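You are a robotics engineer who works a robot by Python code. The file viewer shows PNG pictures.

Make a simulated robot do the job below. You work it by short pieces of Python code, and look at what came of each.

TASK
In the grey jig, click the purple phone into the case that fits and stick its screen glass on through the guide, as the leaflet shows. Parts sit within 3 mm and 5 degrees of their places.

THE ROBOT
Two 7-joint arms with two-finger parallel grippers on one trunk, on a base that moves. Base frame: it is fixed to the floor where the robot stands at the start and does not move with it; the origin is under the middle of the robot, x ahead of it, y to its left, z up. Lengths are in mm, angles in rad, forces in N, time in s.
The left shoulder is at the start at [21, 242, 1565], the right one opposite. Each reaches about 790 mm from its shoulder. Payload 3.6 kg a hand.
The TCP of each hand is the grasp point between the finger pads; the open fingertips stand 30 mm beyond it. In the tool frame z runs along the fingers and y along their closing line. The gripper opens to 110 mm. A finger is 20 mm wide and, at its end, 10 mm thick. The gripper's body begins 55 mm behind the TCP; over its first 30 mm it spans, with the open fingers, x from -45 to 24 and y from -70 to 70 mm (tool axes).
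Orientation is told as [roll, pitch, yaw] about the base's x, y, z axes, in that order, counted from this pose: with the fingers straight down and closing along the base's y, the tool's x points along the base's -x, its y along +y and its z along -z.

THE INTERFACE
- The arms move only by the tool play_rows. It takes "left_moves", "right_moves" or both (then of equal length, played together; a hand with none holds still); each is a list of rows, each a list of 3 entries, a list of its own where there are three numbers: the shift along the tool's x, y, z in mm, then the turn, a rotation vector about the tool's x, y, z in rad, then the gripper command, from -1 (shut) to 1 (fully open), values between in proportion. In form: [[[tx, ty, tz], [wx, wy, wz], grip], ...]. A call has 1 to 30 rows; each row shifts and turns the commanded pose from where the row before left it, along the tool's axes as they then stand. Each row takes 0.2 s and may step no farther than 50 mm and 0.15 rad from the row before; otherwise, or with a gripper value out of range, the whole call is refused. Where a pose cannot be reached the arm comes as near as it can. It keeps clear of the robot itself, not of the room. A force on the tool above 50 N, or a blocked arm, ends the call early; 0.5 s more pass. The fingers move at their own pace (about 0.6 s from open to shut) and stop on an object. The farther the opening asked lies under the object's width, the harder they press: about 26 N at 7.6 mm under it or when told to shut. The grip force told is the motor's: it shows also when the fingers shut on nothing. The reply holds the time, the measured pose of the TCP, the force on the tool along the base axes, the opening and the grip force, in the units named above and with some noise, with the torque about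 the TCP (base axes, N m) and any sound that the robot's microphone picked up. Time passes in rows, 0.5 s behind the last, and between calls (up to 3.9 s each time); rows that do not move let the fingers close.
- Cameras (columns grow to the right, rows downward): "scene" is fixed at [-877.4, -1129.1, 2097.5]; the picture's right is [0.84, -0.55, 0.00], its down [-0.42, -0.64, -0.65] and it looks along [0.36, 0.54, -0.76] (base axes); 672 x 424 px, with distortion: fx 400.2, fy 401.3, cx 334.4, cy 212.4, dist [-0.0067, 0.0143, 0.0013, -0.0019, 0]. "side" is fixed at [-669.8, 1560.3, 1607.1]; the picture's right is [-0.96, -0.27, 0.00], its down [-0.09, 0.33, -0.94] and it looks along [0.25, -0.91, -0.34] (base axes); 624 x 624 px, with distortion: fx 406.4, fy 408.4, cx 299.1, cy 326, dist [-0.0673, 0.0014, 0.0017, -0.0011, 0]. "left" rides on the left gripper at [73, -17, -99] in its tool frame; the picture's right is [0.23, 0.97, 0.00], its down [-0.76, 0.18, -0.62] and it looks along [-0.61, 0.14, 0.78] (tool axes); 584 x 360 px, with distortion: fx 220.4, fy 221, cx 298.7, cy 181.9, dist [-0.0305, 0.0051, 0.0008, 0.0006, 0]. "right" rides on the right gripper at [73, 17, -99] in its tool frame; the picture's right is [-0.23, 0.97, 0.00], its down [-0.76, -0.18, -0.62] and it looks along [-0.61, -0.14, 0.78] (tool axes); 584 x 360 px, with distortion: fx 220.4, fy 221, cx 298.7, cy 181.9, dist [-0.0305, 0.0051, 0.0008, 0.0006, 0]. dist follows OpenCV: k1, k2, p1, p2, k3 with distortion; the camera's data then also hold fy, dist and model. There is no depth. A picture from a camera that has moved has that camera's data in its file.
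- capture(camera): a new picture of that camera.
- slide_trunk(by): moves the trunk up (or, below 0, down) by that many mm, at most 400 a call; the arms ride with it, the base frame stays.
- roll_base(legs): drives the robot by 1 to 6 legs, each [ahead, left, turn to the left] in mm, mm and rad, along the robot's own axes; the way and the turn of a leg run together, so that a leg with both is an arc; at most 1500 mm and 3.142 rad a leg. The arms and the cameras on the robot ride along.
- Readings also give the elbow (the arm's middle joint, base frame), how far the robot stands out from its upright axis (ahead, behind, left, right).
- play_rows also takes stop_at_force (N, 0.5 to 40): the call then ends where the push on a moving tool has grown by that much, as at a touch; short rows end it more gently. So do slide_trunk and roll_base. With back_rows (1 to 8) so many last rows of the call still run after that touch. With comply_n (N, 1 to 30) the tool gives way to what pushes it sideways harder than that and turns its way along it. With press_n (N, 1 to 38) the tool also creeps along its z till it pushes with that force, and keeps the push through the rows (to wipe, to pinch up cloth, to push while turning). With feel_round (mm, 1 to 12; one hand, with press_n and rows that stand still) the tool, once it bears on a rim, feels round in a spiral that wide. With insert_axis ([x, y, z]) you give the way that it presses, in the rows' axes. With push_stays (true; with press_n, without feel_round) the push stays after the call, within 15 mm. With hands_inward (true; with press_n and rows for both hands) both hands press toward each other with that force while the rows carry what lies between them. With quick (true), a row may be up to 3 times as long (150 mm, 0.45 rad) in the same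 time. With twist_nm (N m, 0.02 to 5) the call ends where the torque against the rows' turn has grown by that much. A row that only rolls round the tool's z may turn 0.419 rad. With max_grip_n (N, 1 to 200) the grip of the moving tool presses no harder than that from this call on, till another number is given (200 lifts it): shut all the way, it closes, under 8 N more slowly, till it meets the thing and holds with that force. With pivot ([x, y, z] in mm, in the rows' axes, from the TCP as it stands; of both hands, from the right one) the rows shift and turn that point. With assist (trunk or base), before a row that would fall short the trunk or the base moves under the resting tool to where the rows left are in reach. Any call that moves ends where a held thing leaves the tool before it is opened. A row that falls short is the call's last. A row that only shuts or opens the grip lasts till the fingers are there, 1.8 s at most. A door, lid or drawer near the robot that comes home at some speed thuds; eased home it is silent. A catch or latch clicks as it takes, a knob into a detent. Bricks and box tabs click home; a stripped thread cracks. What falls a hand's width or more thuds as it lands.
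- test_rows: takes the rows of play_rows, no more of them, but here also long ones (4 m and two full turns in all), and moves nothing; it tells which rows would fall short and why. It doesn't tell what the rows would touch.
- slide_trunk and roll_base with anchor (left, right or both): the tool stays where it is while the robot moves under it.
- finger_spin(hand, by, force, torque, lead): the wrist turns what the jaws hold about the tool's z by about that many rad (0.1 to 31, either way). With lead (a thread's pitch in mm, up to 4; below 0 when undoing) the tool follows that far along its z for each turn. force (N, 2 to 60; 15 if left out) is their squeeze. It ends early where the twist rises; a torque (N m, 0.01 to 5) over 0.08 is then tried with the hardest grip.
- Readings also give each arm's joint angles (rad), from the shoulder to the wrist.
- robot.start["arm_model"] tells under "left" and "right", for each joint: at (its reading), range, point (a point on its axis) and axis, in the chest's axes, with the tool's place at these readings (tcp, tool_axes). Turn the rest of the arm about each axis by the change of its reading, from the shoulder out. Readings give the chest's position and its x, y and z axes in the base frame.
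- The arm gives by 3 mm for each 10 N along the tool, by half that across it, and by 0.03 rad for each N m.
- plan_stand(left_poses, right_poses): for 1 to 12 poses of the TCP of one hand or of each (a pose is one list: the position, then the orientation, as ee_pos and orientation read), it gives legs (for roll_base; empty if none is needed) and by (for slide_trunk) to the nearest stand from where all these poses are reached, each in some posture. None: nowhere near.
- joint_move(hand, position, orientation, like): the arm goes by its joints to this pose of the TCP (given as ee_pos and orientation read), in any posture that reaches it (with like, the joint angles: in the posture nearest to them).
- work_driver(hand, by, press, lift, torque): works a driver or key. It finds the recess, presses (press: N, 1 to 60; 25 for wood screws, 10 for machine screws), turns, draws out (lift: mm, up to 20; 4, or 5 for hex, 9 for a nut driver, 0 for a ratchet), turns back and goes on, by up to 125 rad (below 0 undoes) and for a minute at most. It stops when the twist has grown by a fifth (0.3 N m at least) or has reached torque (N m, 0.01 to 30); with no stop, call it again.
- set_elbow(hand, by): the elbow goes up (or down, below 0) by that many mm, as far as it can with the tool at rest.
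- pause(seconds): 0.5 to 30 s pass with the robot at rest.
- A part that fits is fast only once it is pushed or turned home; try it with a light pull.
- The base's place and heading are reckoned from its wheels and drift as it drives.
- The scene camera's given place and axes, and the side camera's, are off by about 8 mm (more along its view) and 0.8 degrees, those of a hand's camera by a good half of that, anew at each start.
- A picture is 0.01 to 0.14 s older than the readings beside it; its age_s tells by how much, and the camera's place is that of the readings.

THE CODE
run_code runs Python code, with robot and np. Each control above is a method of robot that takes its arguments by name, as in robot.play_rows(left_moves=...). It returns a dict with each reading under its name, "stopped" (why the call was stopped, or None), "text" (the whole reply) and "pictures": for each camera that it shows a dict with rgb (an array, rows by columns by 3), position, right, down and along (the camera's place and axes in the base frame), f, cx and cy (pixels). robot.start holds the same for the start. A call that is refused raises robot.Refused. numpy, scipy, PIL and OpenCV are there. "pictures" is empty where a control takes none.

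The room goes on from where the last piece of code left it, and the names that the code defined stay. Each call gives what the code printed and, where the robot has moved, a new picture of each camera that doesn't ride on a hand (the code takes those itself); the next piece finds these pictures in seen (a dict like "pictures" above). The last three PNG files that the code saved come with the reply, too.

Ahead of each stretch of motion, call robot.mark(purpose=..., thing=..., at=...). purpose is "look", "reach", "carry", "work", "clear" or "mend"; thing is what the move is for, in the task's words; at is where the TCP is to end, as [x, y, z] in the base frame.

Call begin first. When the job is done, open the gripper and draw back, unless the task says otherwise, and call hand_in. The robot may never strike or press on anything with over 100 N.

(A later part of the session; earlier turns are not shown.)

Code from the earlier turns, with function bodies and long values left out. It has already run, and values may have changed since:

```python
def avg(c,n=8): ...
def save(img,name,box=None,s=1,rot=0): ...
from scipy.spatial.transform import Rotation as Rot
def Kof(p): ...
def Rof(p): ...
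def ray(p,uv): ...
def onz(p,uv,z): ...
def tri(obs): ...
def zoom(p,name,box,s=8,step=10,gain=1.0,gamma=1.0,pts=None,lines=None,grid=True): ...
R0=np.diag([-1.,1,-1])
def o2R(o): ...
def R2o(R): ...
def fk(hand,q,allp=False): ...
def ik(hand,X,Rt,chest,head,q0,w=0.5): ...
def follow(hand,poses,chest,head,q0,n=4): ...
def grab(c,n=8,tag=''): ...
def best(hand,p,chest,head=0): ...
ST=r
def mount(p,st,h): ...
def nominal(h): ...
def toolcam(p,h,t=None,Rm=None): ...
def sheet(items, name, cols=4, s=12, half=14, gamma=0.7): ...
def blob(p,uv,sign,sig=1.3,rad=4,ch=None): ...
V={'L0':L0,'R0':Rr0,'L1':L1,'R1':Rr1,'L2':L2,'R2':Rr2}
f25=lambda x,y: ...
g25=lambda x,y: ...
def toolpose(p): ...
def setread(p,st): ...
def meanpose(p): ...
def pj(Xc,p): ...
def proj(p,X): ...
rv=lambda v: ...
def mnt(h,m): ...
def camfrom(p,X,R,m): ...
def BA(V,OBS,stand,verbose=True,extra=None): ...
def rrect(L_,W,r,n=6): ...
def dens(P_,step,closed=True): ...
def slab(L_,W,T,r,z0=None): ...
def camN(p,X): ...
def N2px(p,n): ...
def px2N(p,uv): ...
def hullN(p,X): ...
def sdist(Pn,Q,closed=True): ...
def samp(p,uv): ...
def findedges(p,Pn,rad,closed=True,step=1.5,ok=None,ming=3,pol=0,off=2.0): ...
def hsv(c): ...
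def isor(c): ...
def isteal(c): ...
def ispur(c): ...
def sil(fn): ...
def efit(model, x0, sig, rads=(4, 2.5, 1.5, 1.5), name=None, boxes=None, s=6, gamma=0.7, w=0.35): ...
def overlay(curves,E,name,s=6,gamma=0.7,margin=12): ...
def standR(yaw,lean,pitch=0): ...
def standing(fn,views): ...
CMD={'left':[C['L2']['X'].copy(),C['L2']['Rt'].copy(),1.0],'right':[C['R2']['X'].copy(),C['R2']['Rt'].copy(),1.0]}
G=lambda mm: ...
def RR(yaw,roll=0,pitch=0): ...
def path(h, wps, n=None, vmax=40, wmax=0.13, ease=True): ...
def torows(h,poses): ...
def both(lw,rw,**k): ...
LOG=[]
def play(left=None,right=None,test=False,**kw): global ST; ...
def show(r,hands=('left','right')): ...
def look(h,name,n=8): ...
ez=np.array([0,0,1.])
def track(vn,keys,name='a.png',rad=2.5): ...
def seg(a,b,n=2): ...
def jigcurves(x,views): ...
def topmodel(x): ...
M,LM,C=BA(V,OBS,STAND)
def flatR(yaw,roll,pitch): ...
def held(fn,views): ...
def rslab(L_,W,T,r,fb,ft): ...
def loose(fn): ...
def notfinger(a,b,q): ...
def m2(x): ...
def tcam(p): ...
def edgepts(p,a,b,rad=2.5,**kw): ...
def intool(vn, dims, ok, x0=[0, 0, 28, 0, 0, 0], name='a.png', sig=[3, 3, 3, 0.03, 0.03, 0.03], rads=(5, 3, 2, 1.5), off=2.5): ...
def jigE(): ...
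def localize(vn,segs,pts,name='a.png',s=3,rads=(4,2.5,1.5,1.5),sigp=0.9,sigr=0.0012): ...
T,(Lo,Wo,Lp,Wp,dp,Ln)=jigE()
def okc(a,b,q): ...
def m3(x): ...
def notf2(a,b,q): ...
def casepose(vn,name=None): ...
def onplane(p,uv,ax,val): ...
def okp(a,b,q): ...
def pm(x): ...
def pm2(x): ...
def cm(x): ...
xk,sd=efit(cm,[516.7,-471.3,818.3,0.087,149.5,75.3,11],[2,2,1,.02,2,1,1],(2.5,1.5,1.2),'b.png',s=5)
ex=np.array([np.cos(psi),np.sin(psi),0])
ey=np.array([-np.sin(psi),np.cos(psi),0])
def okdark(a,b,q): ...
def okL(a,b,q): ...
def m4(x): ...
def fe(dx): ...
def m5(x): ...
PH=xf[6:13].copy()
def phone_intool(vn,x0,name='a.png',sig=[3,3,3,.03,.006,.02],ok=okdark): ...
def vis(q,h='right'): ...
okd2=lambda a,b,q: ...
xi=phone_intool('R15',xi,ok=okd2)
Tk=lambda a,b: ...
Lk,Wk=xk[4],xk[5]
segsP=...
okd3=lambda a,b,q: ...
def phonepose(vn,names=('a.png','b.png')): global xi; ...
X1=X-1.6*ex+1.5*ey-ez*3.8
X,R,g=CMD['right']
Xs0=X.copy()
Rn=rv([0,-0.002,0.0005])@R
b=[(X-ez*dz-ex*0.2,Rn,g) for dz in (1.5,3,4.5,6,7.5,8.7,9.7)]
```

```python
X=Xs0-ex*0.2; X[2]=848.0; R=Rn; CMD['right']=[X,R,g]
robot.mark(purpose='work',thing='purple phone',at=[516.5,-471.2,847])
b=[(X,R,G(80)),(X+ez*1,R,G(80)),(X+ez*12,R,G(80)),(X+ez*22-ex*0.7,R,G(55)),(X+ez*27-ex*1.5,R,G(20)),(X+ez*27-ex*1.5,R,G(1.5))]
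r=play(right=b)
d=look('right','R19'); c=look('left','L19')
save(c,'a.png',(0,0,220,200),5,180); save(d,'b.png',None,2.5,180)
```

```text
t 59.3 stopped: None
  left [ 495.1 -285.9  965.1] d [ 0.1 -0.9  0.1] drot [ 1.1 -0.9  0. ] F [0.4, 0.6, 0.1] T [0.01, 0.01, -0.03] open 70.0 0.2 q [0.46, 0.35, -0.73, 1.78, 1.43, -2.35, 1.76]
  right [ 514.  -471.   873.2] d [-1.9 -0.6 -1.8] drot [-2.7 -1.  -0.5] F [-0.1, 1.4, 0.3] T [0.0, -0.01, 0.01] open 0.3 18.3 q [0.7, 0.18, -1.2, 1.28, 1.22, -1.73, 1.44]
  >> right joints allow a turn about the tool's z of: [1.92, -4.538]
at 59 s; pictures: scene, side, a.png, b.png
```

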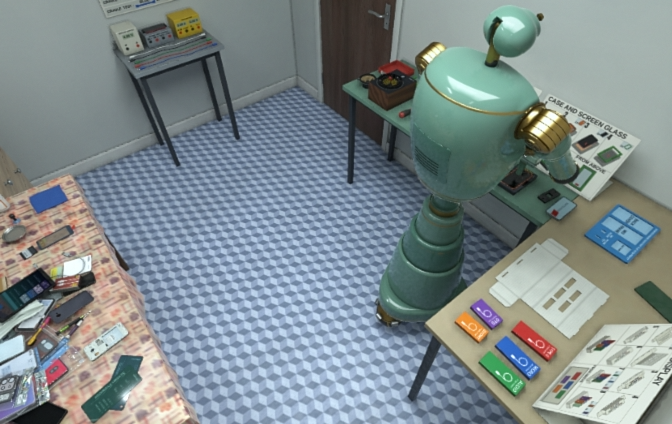

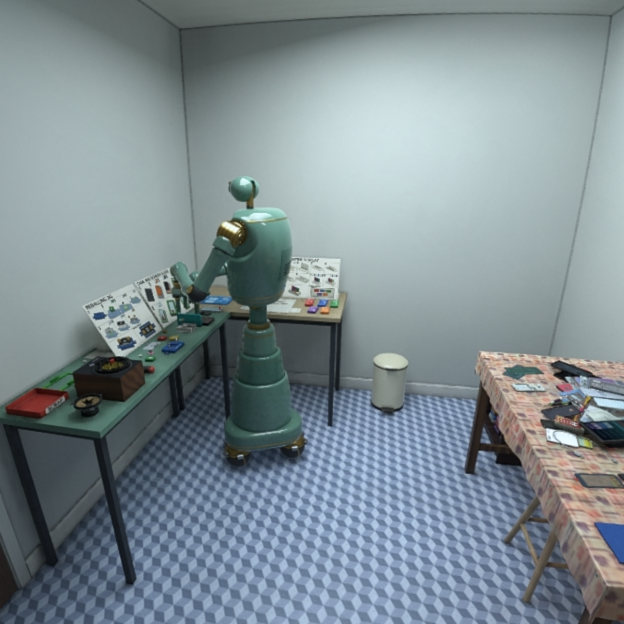

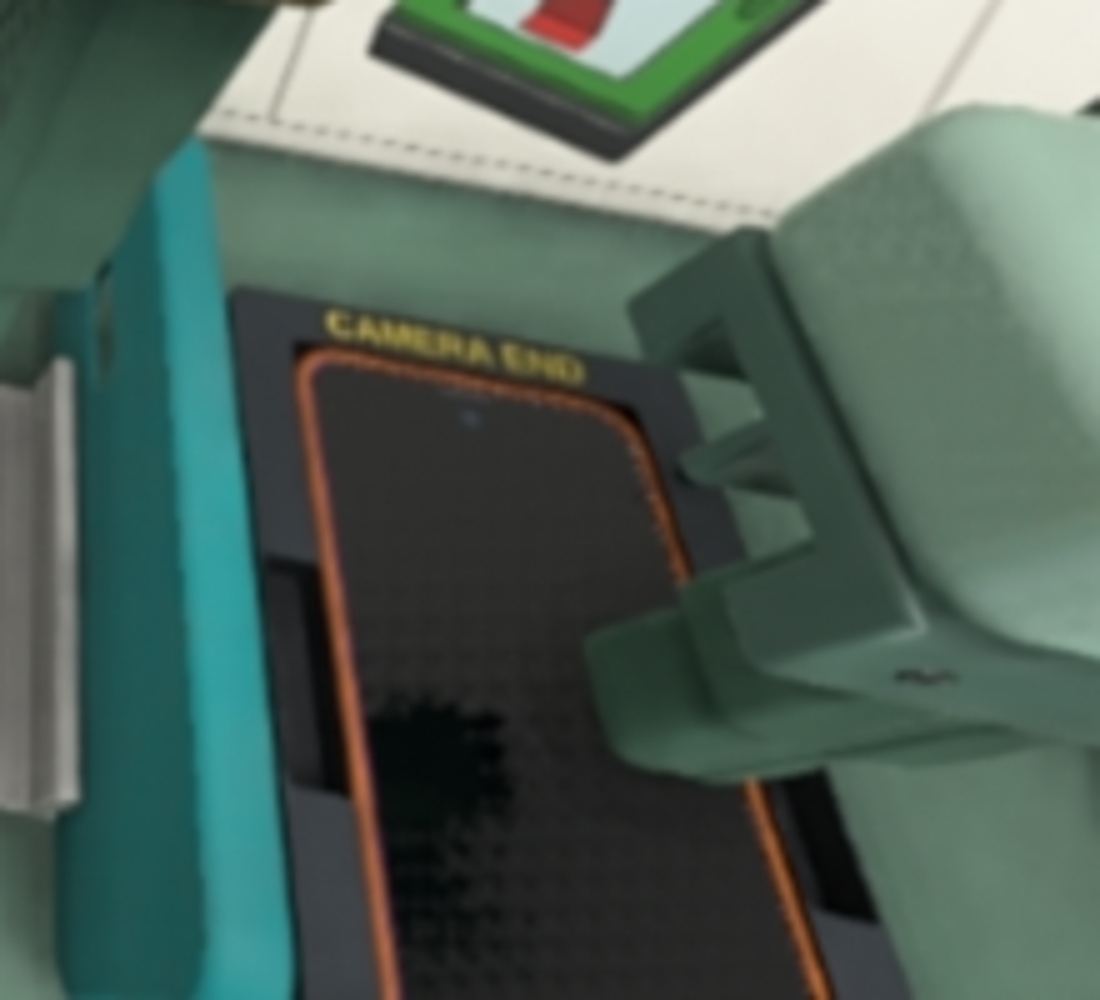

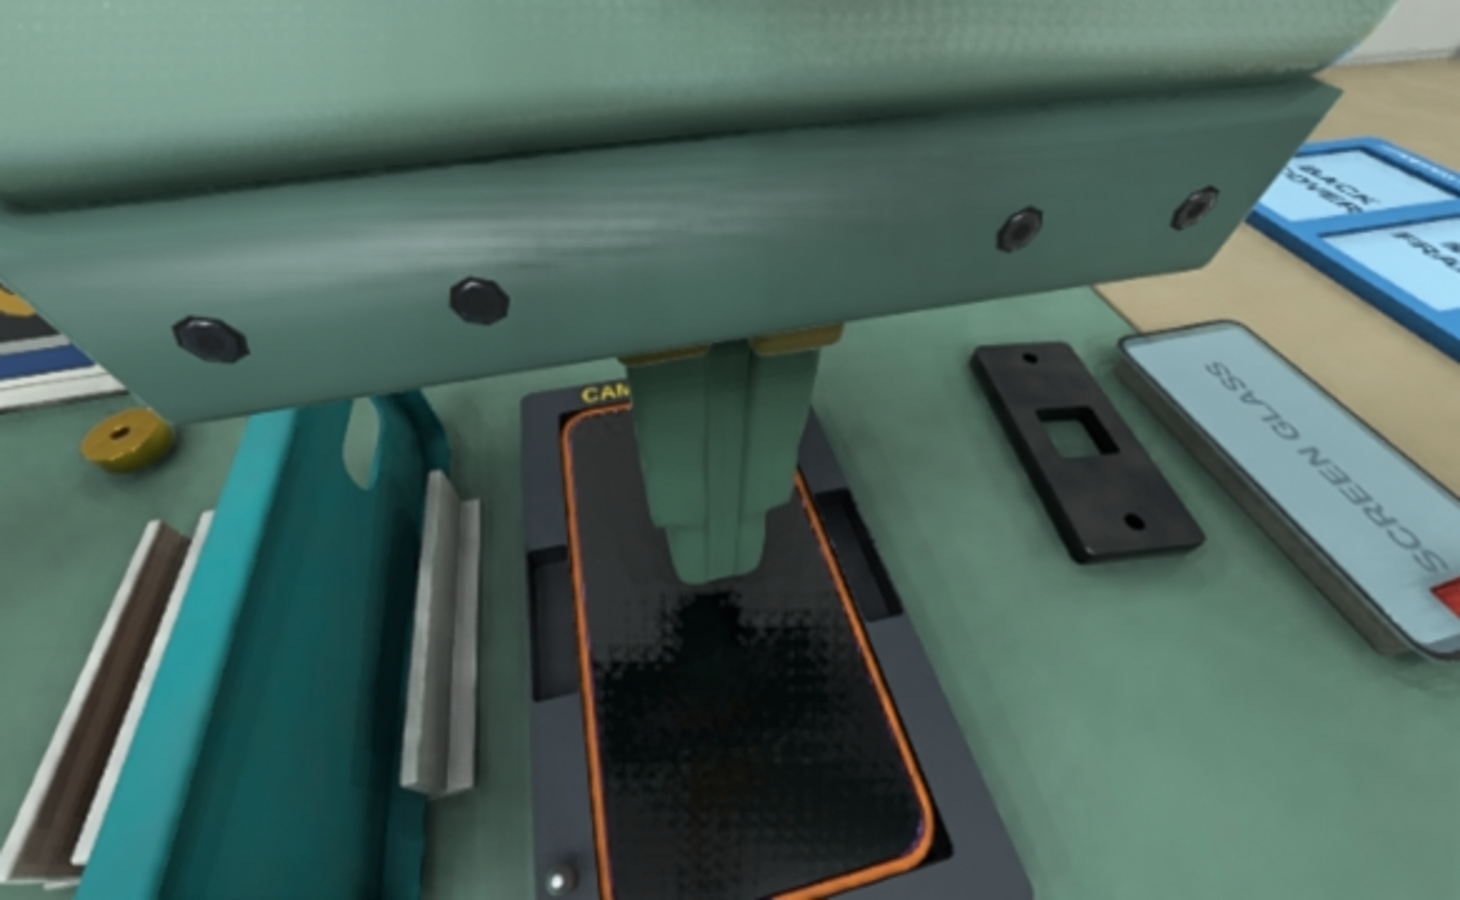

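```python
X,R,g=CMD['right']; X=X+[1.0,0,0]
zs=[866,857,852,849,847,845,843,841,839,837.5]
b=[(np.array([X[0],X[1],z]),R,G(0)) for z in zs]
r=play(right=b,stop_at_force=22); print(r['text'])
d=look('right','R20'); c=look('left','L20')
save(c,'a.png',(0,0,220,200),5,180); save(d,'b.png',None,2.5,180)
```

```text
t 62.2 stopped: stopped in row 10 (right hand): the force on the tool changed by as much as was asked; the commanded pose now lies on the row's line, as far along as the tool got
  left [ 494.7 -285.9  965.4] d [-0.3 -0.9  0.4] drot [ 2.2 -1.8  4. ] F [-1.2, -0.7, -0.2] T [0.02, -0.01, -0.01] open 70.0 0.0 q [0.46, 0.35, -0.73, 1.79, 1.43, -2.35, 1.76]
  right [ 518.1 -471.   848.9] d [ 1.2 -0.6 11.4] drot [-2.6 -3.  -0.5] F [0.3, 0.1, 1.6] T [-0.04, -0.01, 0.03] open 0.3 18.3 q [0.69, 0.14, -1.21, 1.17, 1.16, -1.62, 1.35]
  >> right joints allow a turn about the tool's z of: [1.92, -4.363]
  >> heard: snap
  >> stopped in row 10 (right hand): the force on the tool changed by as much as was asked; the commanded pose now lies on the row's line, as far along as the tool got
time: 62.2
left_ee_pos: [494.7, -285.9, 965.4]
left_orientation: [0.002, -0.002, 0.092]
left_contact_force: [-1.2, -0.7, -0.2]
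left_wrist_torque: [0.02, -0.01, -0.01]
left_opening: 70.0
left_finger_force: 0.0
left_joint angles: [0.461, 0.353, -0.731, 1.787, 1.433, -2.351, 1.756]
left_elbow: [283.3, -92.7, 1099.2]
right_ee_pos: [518.1, -471.0, 848.9]
right_orientation: [0.0, -0.001, 0.086]
right_contact_force: [0.3, 0.1, 1.6]
right_wrist_torque: [-0.04, -0.01, 0.03]
right_opening: 0.3
right_finger_force: 18.3
right_joint angles: [0.689, 0.145, -1.21, 1.166, 1.159, -1.623, 1.349]
right_elbow: [342.6, -684.3, 1119.7]
right joints allow a turn about the tool's z of: [1.92, -4.363]
trunk travel left (down, up): [-478.0, 286.0]
robot x, y, heading: [109.5, -425.0, 0.007]
stands out: [462.0, 288.0, 403.0, 335.0]
chest position: [121.5, -426.7, 1364.2]
chest axes: [[0.9994, 0.0048, -0.0356], [-0.0048, 1.0, 0.0], [0.0356, 0.0002, 0.9994]]
heard: snap
stopped in row 10 (right hand): the force on the tool changed by as much as was asked; the commanded pose now lies on the row's line, as far along as the tool got
at 62 s; pictures: scene, side, a.png, b.png
```

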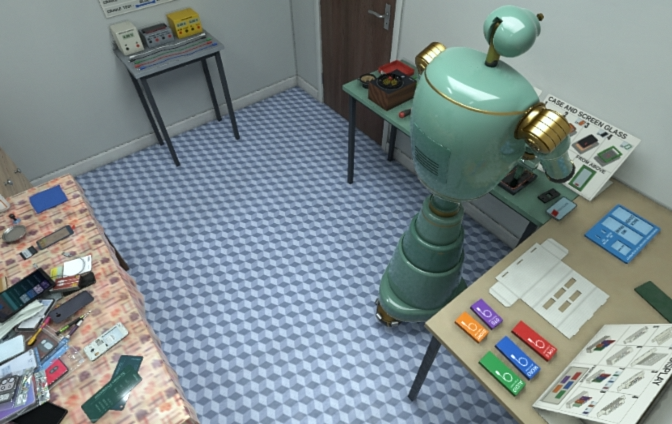

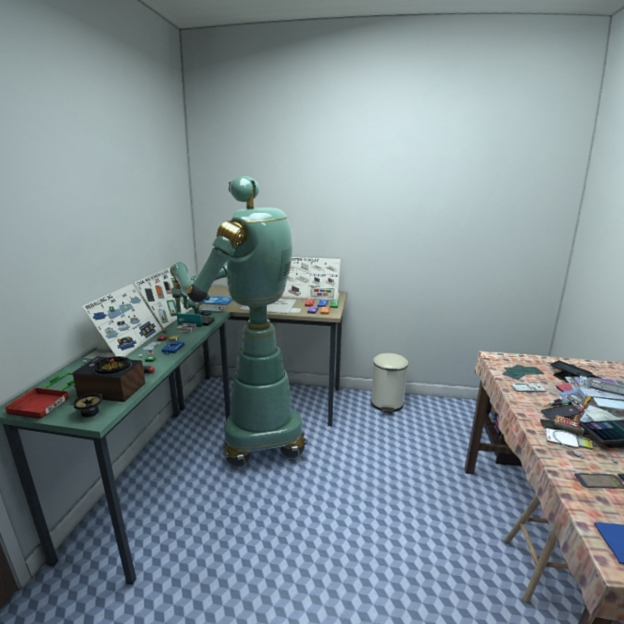

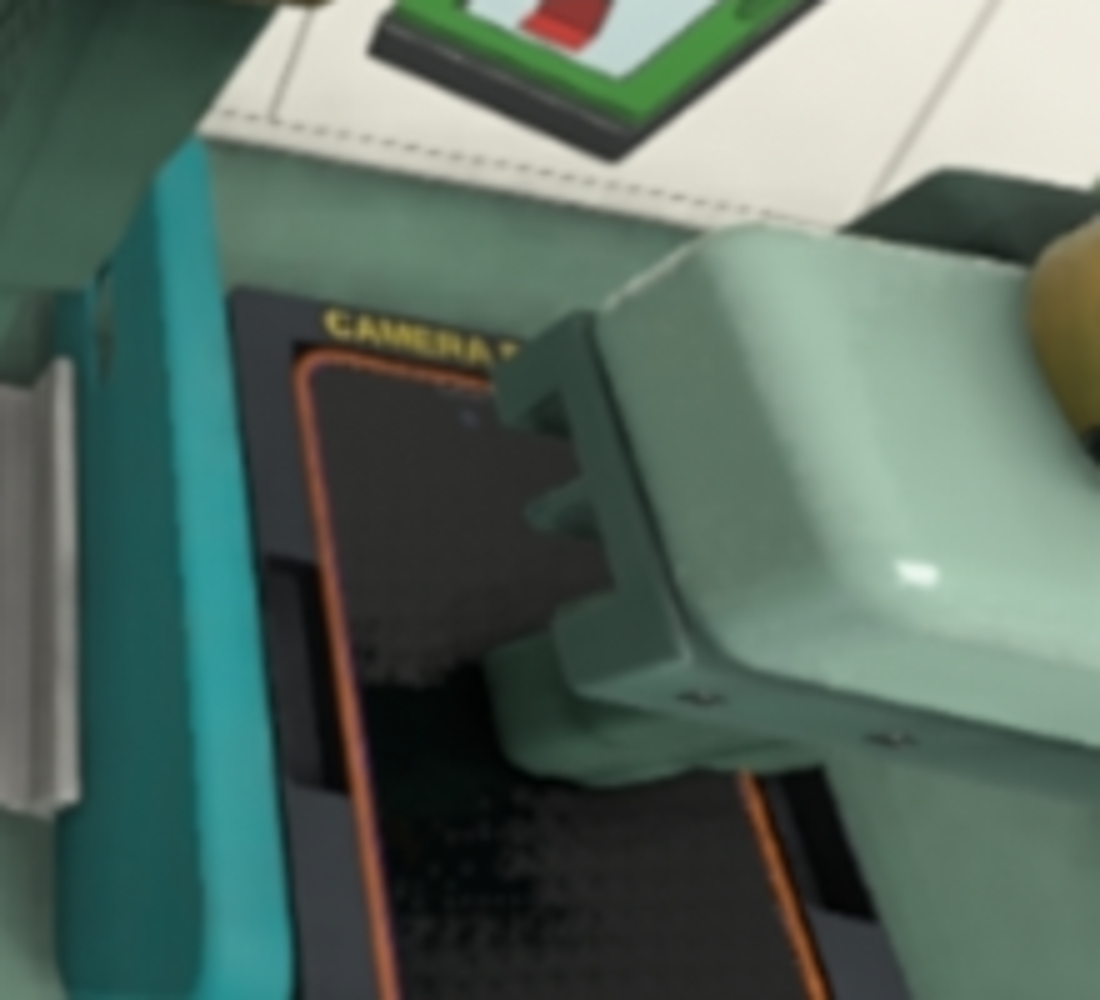

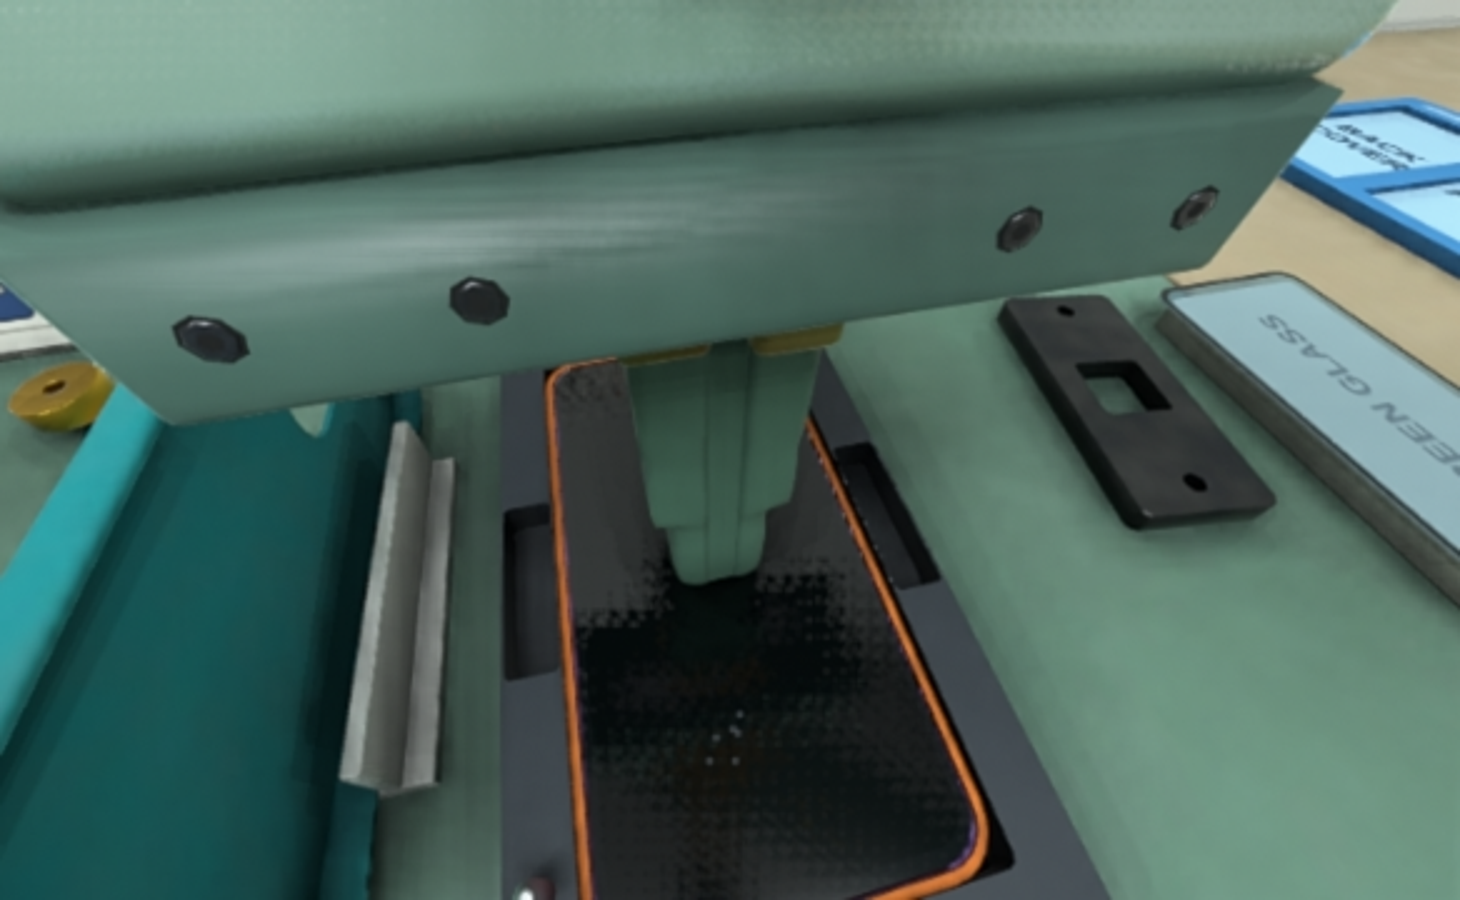

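```python
CMD['right']=[np.array([X[0],X[1],848.3]),R,G(0)]
t16=track('L16',['ynut','gchip','sth2','stc','wnut','wb1','wb2'],'c.png'); localize('L16',[],list(t16.items()),None)
print('guide corners L16',[onz(C['L16'],f25(*u),803) for u in [(0,233),(112,180),(133,256)]])
print('guide corners L8',[onz(C['L8'],f25(*u),803) for u in [(17,209),(118,157),(143,230)]])
print('guide corners L0',onz(C['L0'],(367,215.5),803),onz(C['L0'],(437,196),803))
print('holes',tri([(C['L1'],(547.5,189.7)),(C['L16'],f25(122,248))]),tri([(C['L1'],(554.5,216.7)),(C['L16'],f25(124,186))]))
b0=onz(C['L0'],g25(1128,171),800); b1=onz(C['L0'],(401,161),800); print('speaker base',b0,b1)
print('speaker top',onplane(C['L0'],g25(1213,197),1,b0[1]),onplane(C['L0'],g25(1055,462),1,b1[1]))
zoom(C['R5'],'a.png',(95,45,200,160),10,gamma=0.8)
zoom(C['R2'],'b.png',(435,45,520,165),10,gamma=0.8)
zoom(C['R11'],'c.png',(150,35,245,155),10,gamma=0.8)
```

```text
L16 corr [ 0.1  0.2 -0.1 -0.1 -0.1  0.3] n [] edge res [] pt res [array([-0. ,  0.1]), array([-0.5,  0.1]), array([ 0.1, -0.1]), array([0. , 0.1]), array([ 0.2, -0.1]), array([ 0.2, -0.2]), array([0.1, 0.1])]
  tool [ 494.9 -285.2  965.1] [ 1.7 -1.2 89. ]
guide corners L16 [array([644.9, 452.8, 803. ]), array([749.9, 449.9, 803. ]), array([656.1, 294.4, 803. ])]
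guide corners L8 [array([641.6, 446.4, 803. ]), array([745.8, 456.2, 803. ]), array([652.1, 297.4, 803. ])]
guide corners L0 [755.7 296.1 803. ] [638.8 451.7 803. ]
holes (array([654.1, 297.6, 811.4]), [array([-0.6,  0.1]), array([0.7, 0. ])]) (array([737.4, 420. , 808.2]), [array([-2.6,  0. ]), array([3. , 0.5])])
speaker base [352.6 282.3 800. ] [561.9 297.3 800. ]
speaker top [349.  282.3 891.4] [552.2 297.3 901.2]
at 62 s; pictures: a.png, b.png, c.png
```

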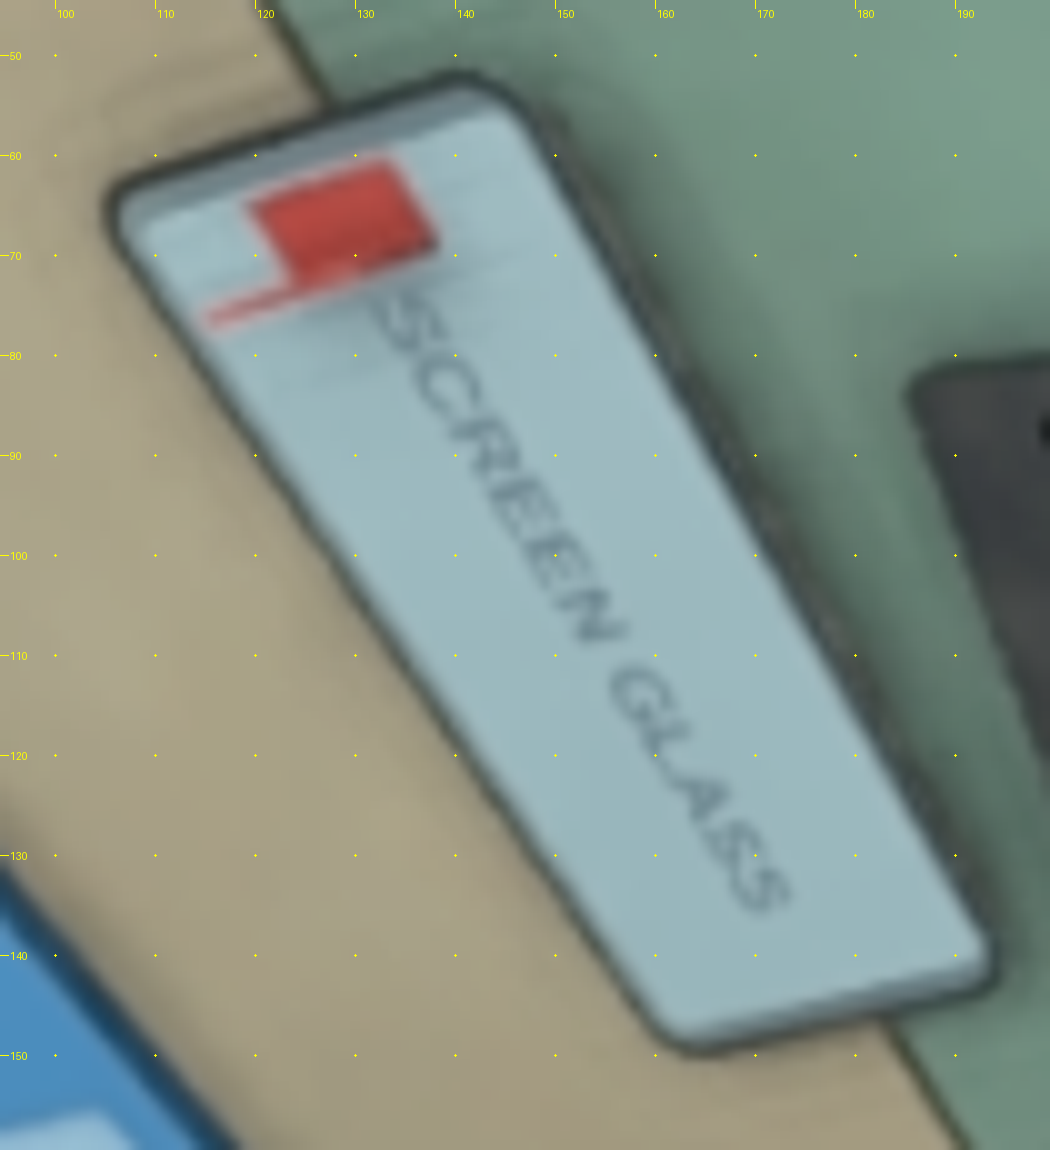

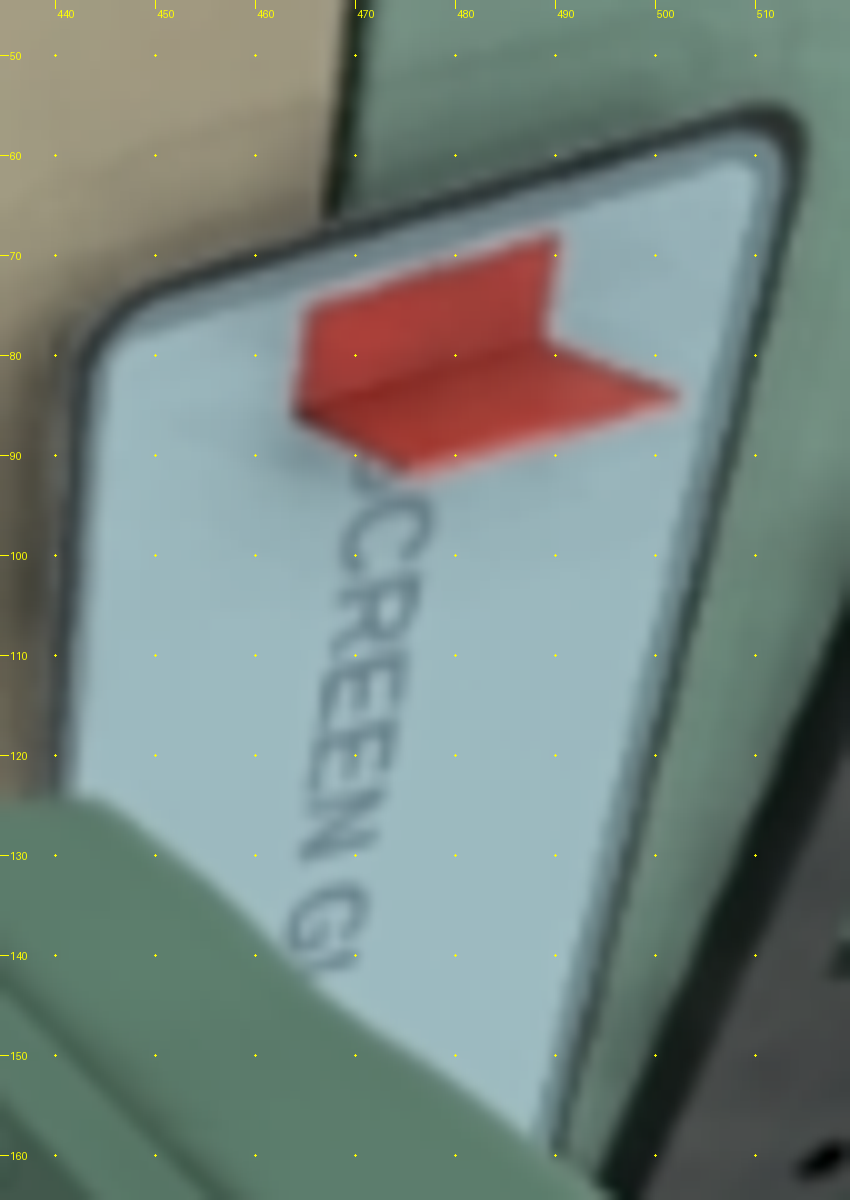

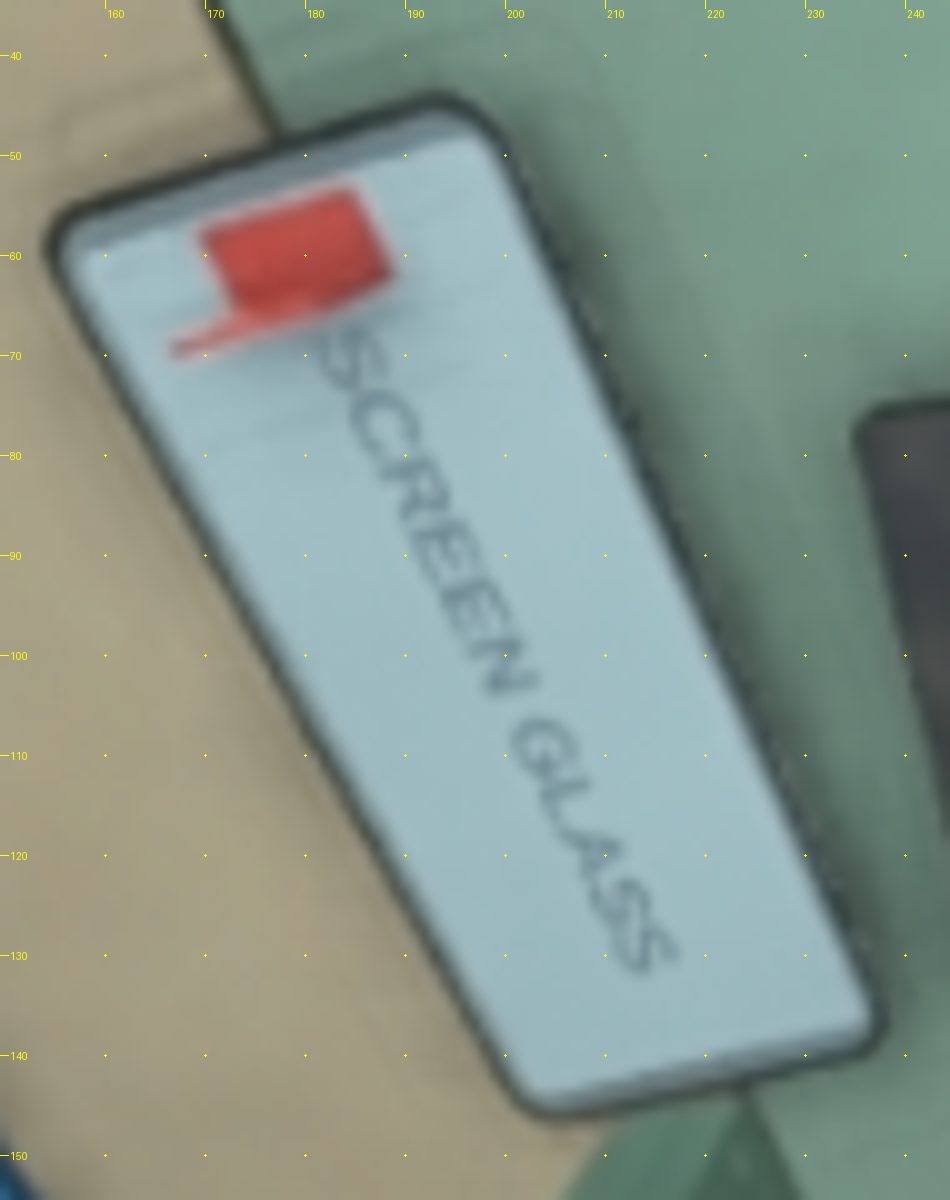

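```python
print('tab top corners',tri([(C['R2'],(502.5,84)),(C['R11'],(180.8,64.5)),(C['R5'],(129.5,71.7))]),tri([(C['R2'],(475,92.3)),(C['R11'],(166.3,70)),(C['R5'],(114.3,77.2))]))
print('tab foot',tri([(C['R2'],(490.5,67.5)),(C['R11'],(184.5,52.5)),(C['R5'],(133.3,59.7))]),tri([(C['R2'],(465,75)),(C['R11'],(169,57.8)),(C['R5'],(118.7,64.8))]))
print('tab root',tri([(C['R2'],(463.5,86.3)),(C['R11'],(173.3,66.5)),(C['R5'],(124,73.5))]))
def okg(a,b,q): return a.mean(1)>b.mean(1)+15
def gm(x):
    o=rrect(x[4],x[5],x[6],10); X=np.c_[o,np.zeros(len(o))]@rv([0,0,x[3]]).T+x[:3]
    return [(C[v],hullN(C[v],X),True,dict(pol=-1,ok=okg,off=0.8,ming=6)) for v in ['R2','R11','R5','R3']]
xg,sd=efit(gm,[541,-700,813,0.075,139,65,6],[4,4,3,.03,3,2,2],(4,2.5,1.5,1.2),'a.png',s=4); print(xg*[1,1,1,1000,1,1,1],sd)
```

```text
tab top corners (array([ 483.3, -691.2,  832.3]), [array([-0.1, -0.3]), array([0.8, 0.2]), array([-0.8,  0. ])]) (array([ 486.4, -714.4,  831.8]), [array([ 0.1, -0.2]), array([-0.3,  0.3]), array([ 0.3, -0.2])])
tab foot (array([ 472.7, -691.3,  811.8]), [array([ 0.2, -0.5]), array([0. , 0.2]), array([0. , 0.2])]) (array([ 475.2, -714.8,  811.9]), [array([ 0.1, -0.2]), array([-0.2,  0.1]), array([0.2, 0. ])])
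tab root (array([ 486.3, -714. ,  812.1]), [array([ 0.1, -0.3]), array([-0.1,  0.4]), array([ 0.1, -0.1])])
n [159, 204, 206, 191] med |res| 0.11
[ 535.7 -697.1  812.3   90.8  133.3   62.7    5.9] [0.1 0.1 0.1 0.  0.2 0.1 0.4]
at 62 s; pictures: a.png
```

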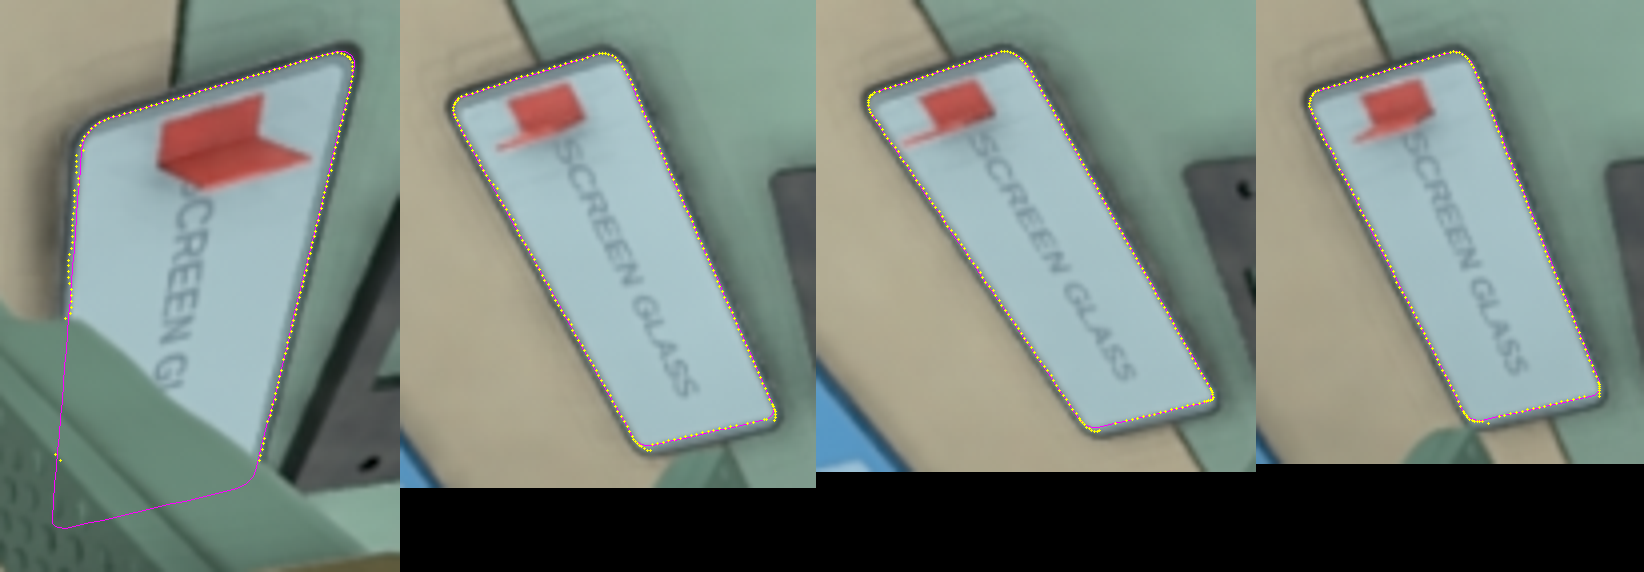

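```python
X,R,g=CMD['right']
robot.mark(purpose='clear',thing='purple phone',at=[484,-680,965])
b=path('right',[(X+ez*25,R,G(0)),(np.array([505,-540,925.]),RR(0.5),G(10)),(np.array([484,-680,965.]),RR(1.66),G(22))])
r=play(right=b,test=True)
if 'every row' in r['text']:
    play(right=b)
    d=look('right','R21'); c=look('left','L21')
    save(d,'b.png',None,2.5,180); save(c,'a.png',(0,0,220,200),5,180)
for base,hd in [((160,110),-0.2),((150,130),-0.22)]:
    ch=np.array([base[0]+12,base[1],1364.])
    for p in [[698,375,833,0,0,-1.5],[698,375,900,0,0,-1.5],[620,250,960,0,0,-0.5]]: print(base,hd,p,best('left',p,ch,hd))
```

```text
every row is in reach
t 65.8 stopped: None
  left [ 495.  -286.   965.1] d [-0.  -1.   0.1] drot [2.  0.2 1. ] F [-0.1, 1.0, -0.1] T [0.01, -0.01, 0.02] open 70.0 0.1 q [0.46, 0.35, -0.73, 1.78, 1.43, -2.35, 1.76]
  right [ 483.3 -680.7  963.6] d [-0.7 -0.7 -1.4] drot [-2.  -0.2 -1. ] F [-0.3, 0.6, -0.3] T [0.01, 0.01, 0.01] open 21.7 0.0 q [0.71, 0.88, -1.12, 1.89, 1.52, -1.77, -0.19]
  >> right joints allow a turn about the tool's z of: [3.142, -2.793]
(160, 110) -0.2 [698, 375, 833, 0, 0, -1.5] (np.float64(0.8), [0.56, 0.43, -0.51, 0.83, 1.08, -1.5, -0.81], array([ 434.5,  424. , 1132.8]))
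(160, 110) -0.2 [698, 375, 900, 0, 0, -1.5] (np.float64(1.12), [0.78, 0.74, -1.11, 1.15, 1.52, -1.47, -0.52], array([ 456.6,  494.3, 1196.5]))
(160, 110) -0.2 [620, 250, 960, 0, 0, -0.5] (np.float64(0.85), [0.7, 0.68, -1.03, 1.67, 1.52, -1.87, 1.11], array([ 448. ,  481.5, 1175.7]))
(150, 130) -0.22 [698, 375, 833, 0, 0, -1.5] (np.float64(0.76), [0.59, 0.41, -0.52, 0.79, 1.07, -1.49, -0.8], array([ 436.6,  429.7, 1135.1]))
(150, 130) -0.22 [698, 375, 900, 0, 0, -1.5] (np.float64(1.09), [0.79, 0.71, -1.12, 1.12, 1.52, -1.48, -0.5], array([ 458.9,  499.9, 1195.3]))
(150, 130) -0.22 [620, 250, 960, 0, 0, -0.5] (np.float64(0.89), [0.72, 0.64, -1.04, 1.62, 1.52, -1.88, 1.13], array([ 451. ,  483.9, 1174. ]))
at 66 s; pictures: scene, side, b.png, a.png
```

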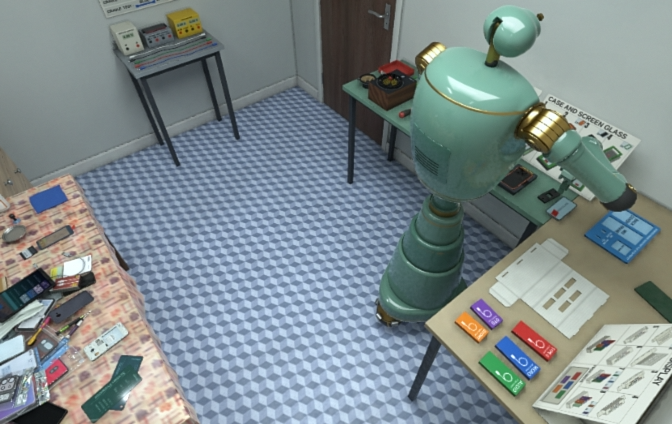

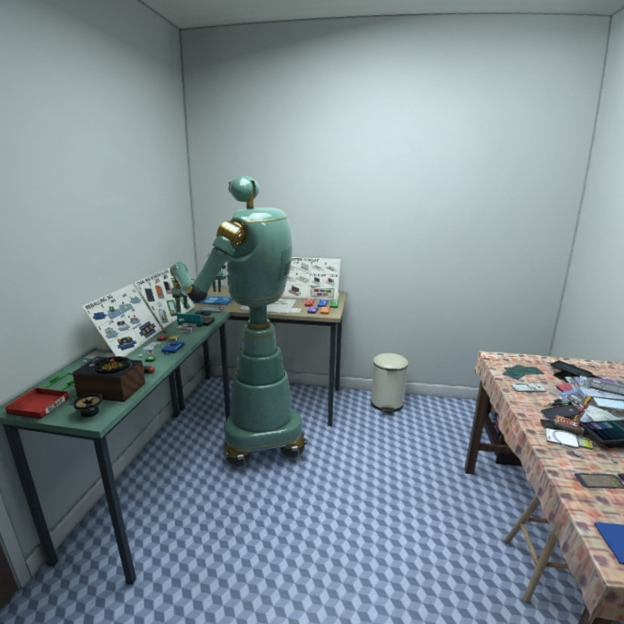

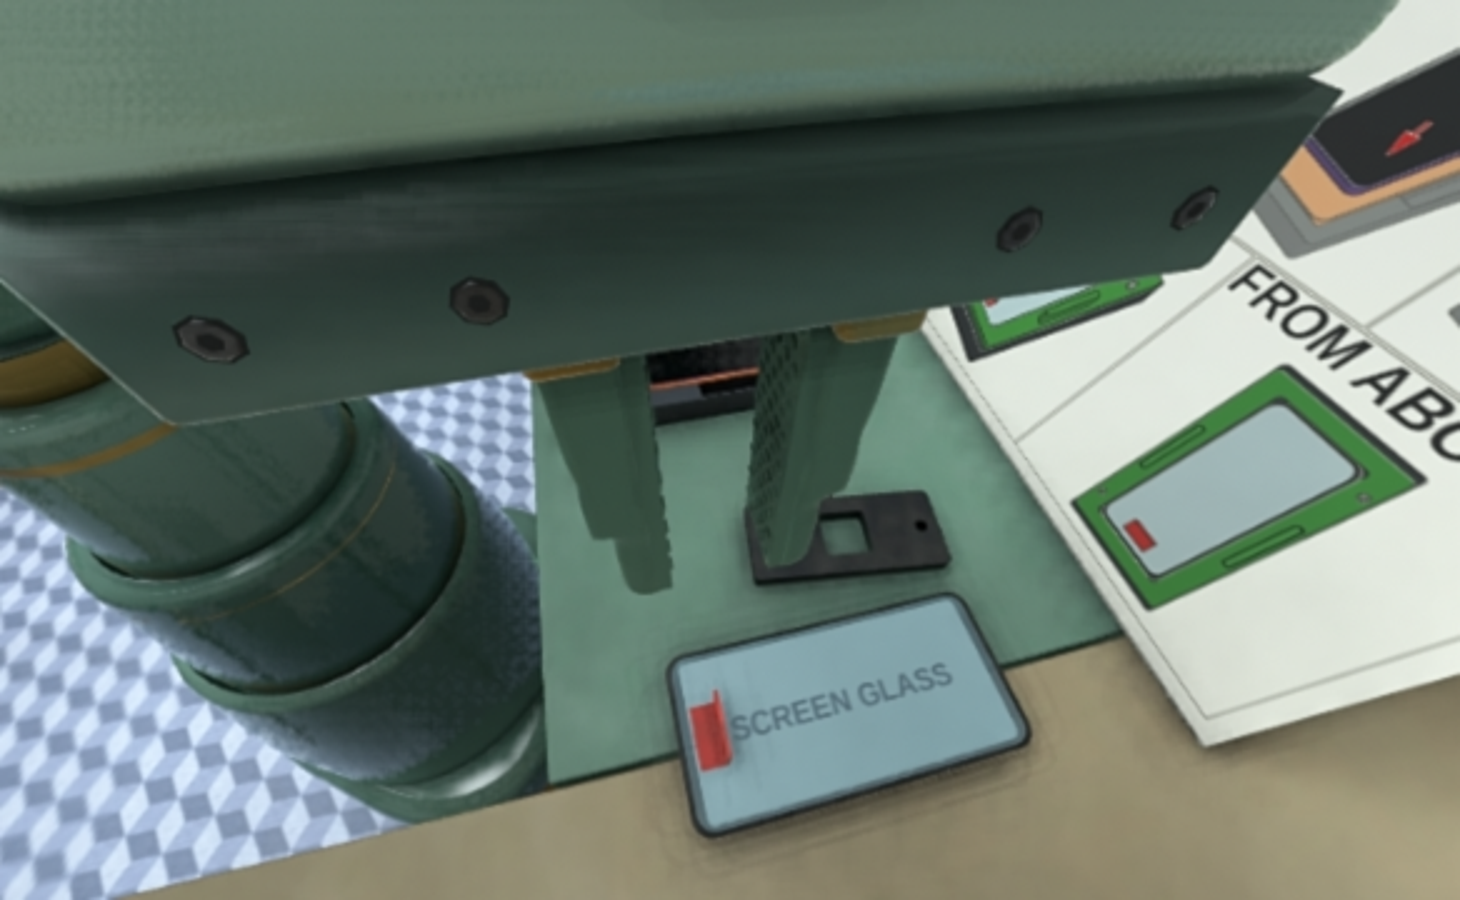

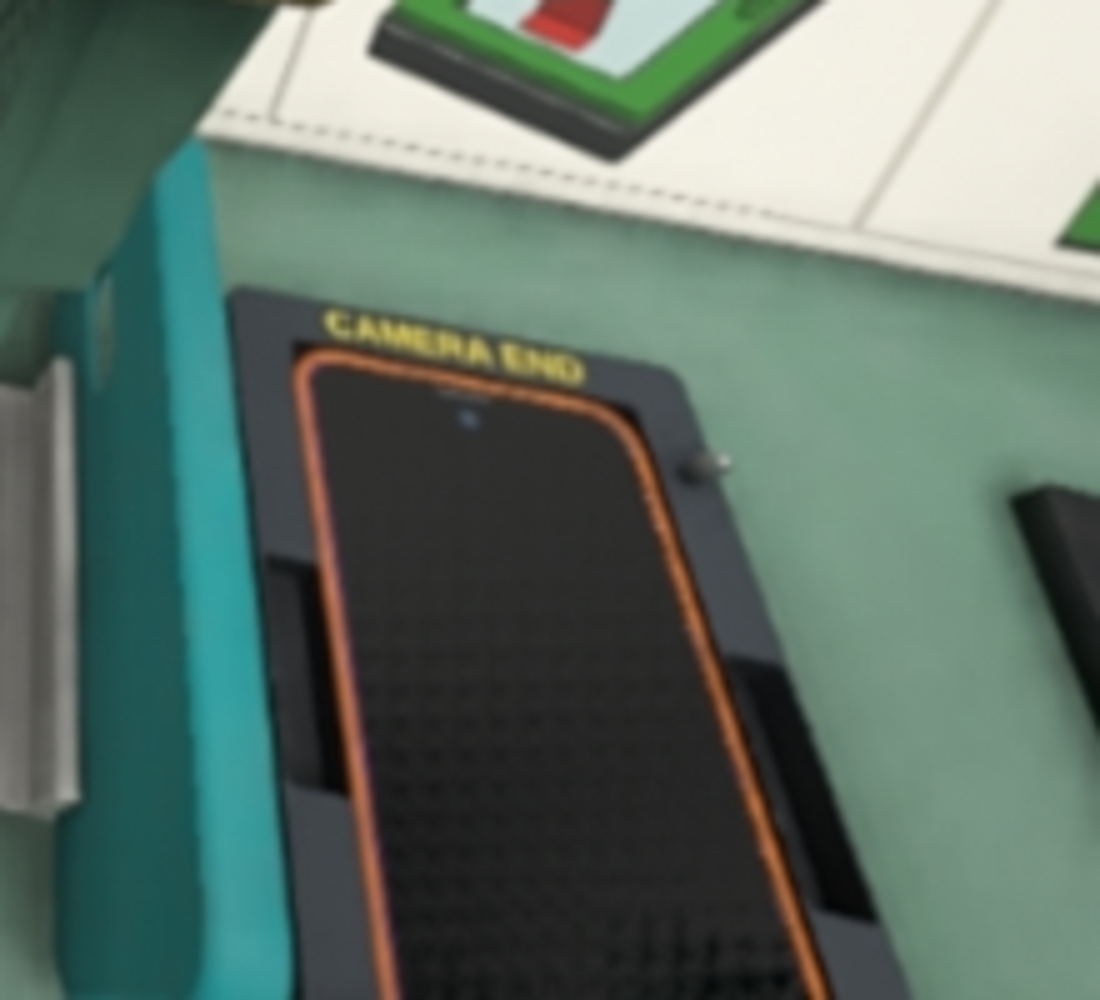

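```python
def basepose(st): return np.array(st['robot x, y, heading'],float)
def drive(leg):
    global ST
    b0=basepose(ST); before={h:(np.array(ST[h+'_ee_pos']),o2R(ST[h+'_orientation'])) for h in CMD}
    r=robot.roll_base(legs=[leg]); ST=r; LOG.append(r); b1=basepose(r); Rz=rv([0,0,b1[2]-b0[2]])
    for h in CMD:
        X,R,g=CMD[h]; CMD[h]=[Rz@(X-[b0[0],b0[1],0])+[b1[0],b1[1],0],Rz@R,g]
    print(b1); show(r); return r
robot.mark(purpose='reach',thing='guide',at=[698,375,833])
r=drive([-10,527,-0.207])
c=look('left','L22'); save(c,'a.png',None,2.5,180)
```

```text
[151.6  93.1  -0.2]
t 69.5 stopped: None
  left [555.7 163.2 964.3] d [-0.6  2.9 -0.7] drot [ 0.9 -1.1  6. ] F [0.5, 0.9, 0.3] T [0.01, -0.03, 0.0] open 70.0 0.1 q [0.46, 0.35, -0.73, 1.78, 1.43, -2.35, 1.76]
  right [ 472.4 -224.4  963.5] d [-0.8  1.6 -1.5] drot [-0.9  1.1  2. ] F [0.0, -1.3, -0.3] T [0.0, 0.01, -0.01] open 21.7 0.0 q [0.71, 0.88, -1.12, 1.89, 1.52, -1.77, -0.19]
at 69 s; pictures: scene, side, a.png
```

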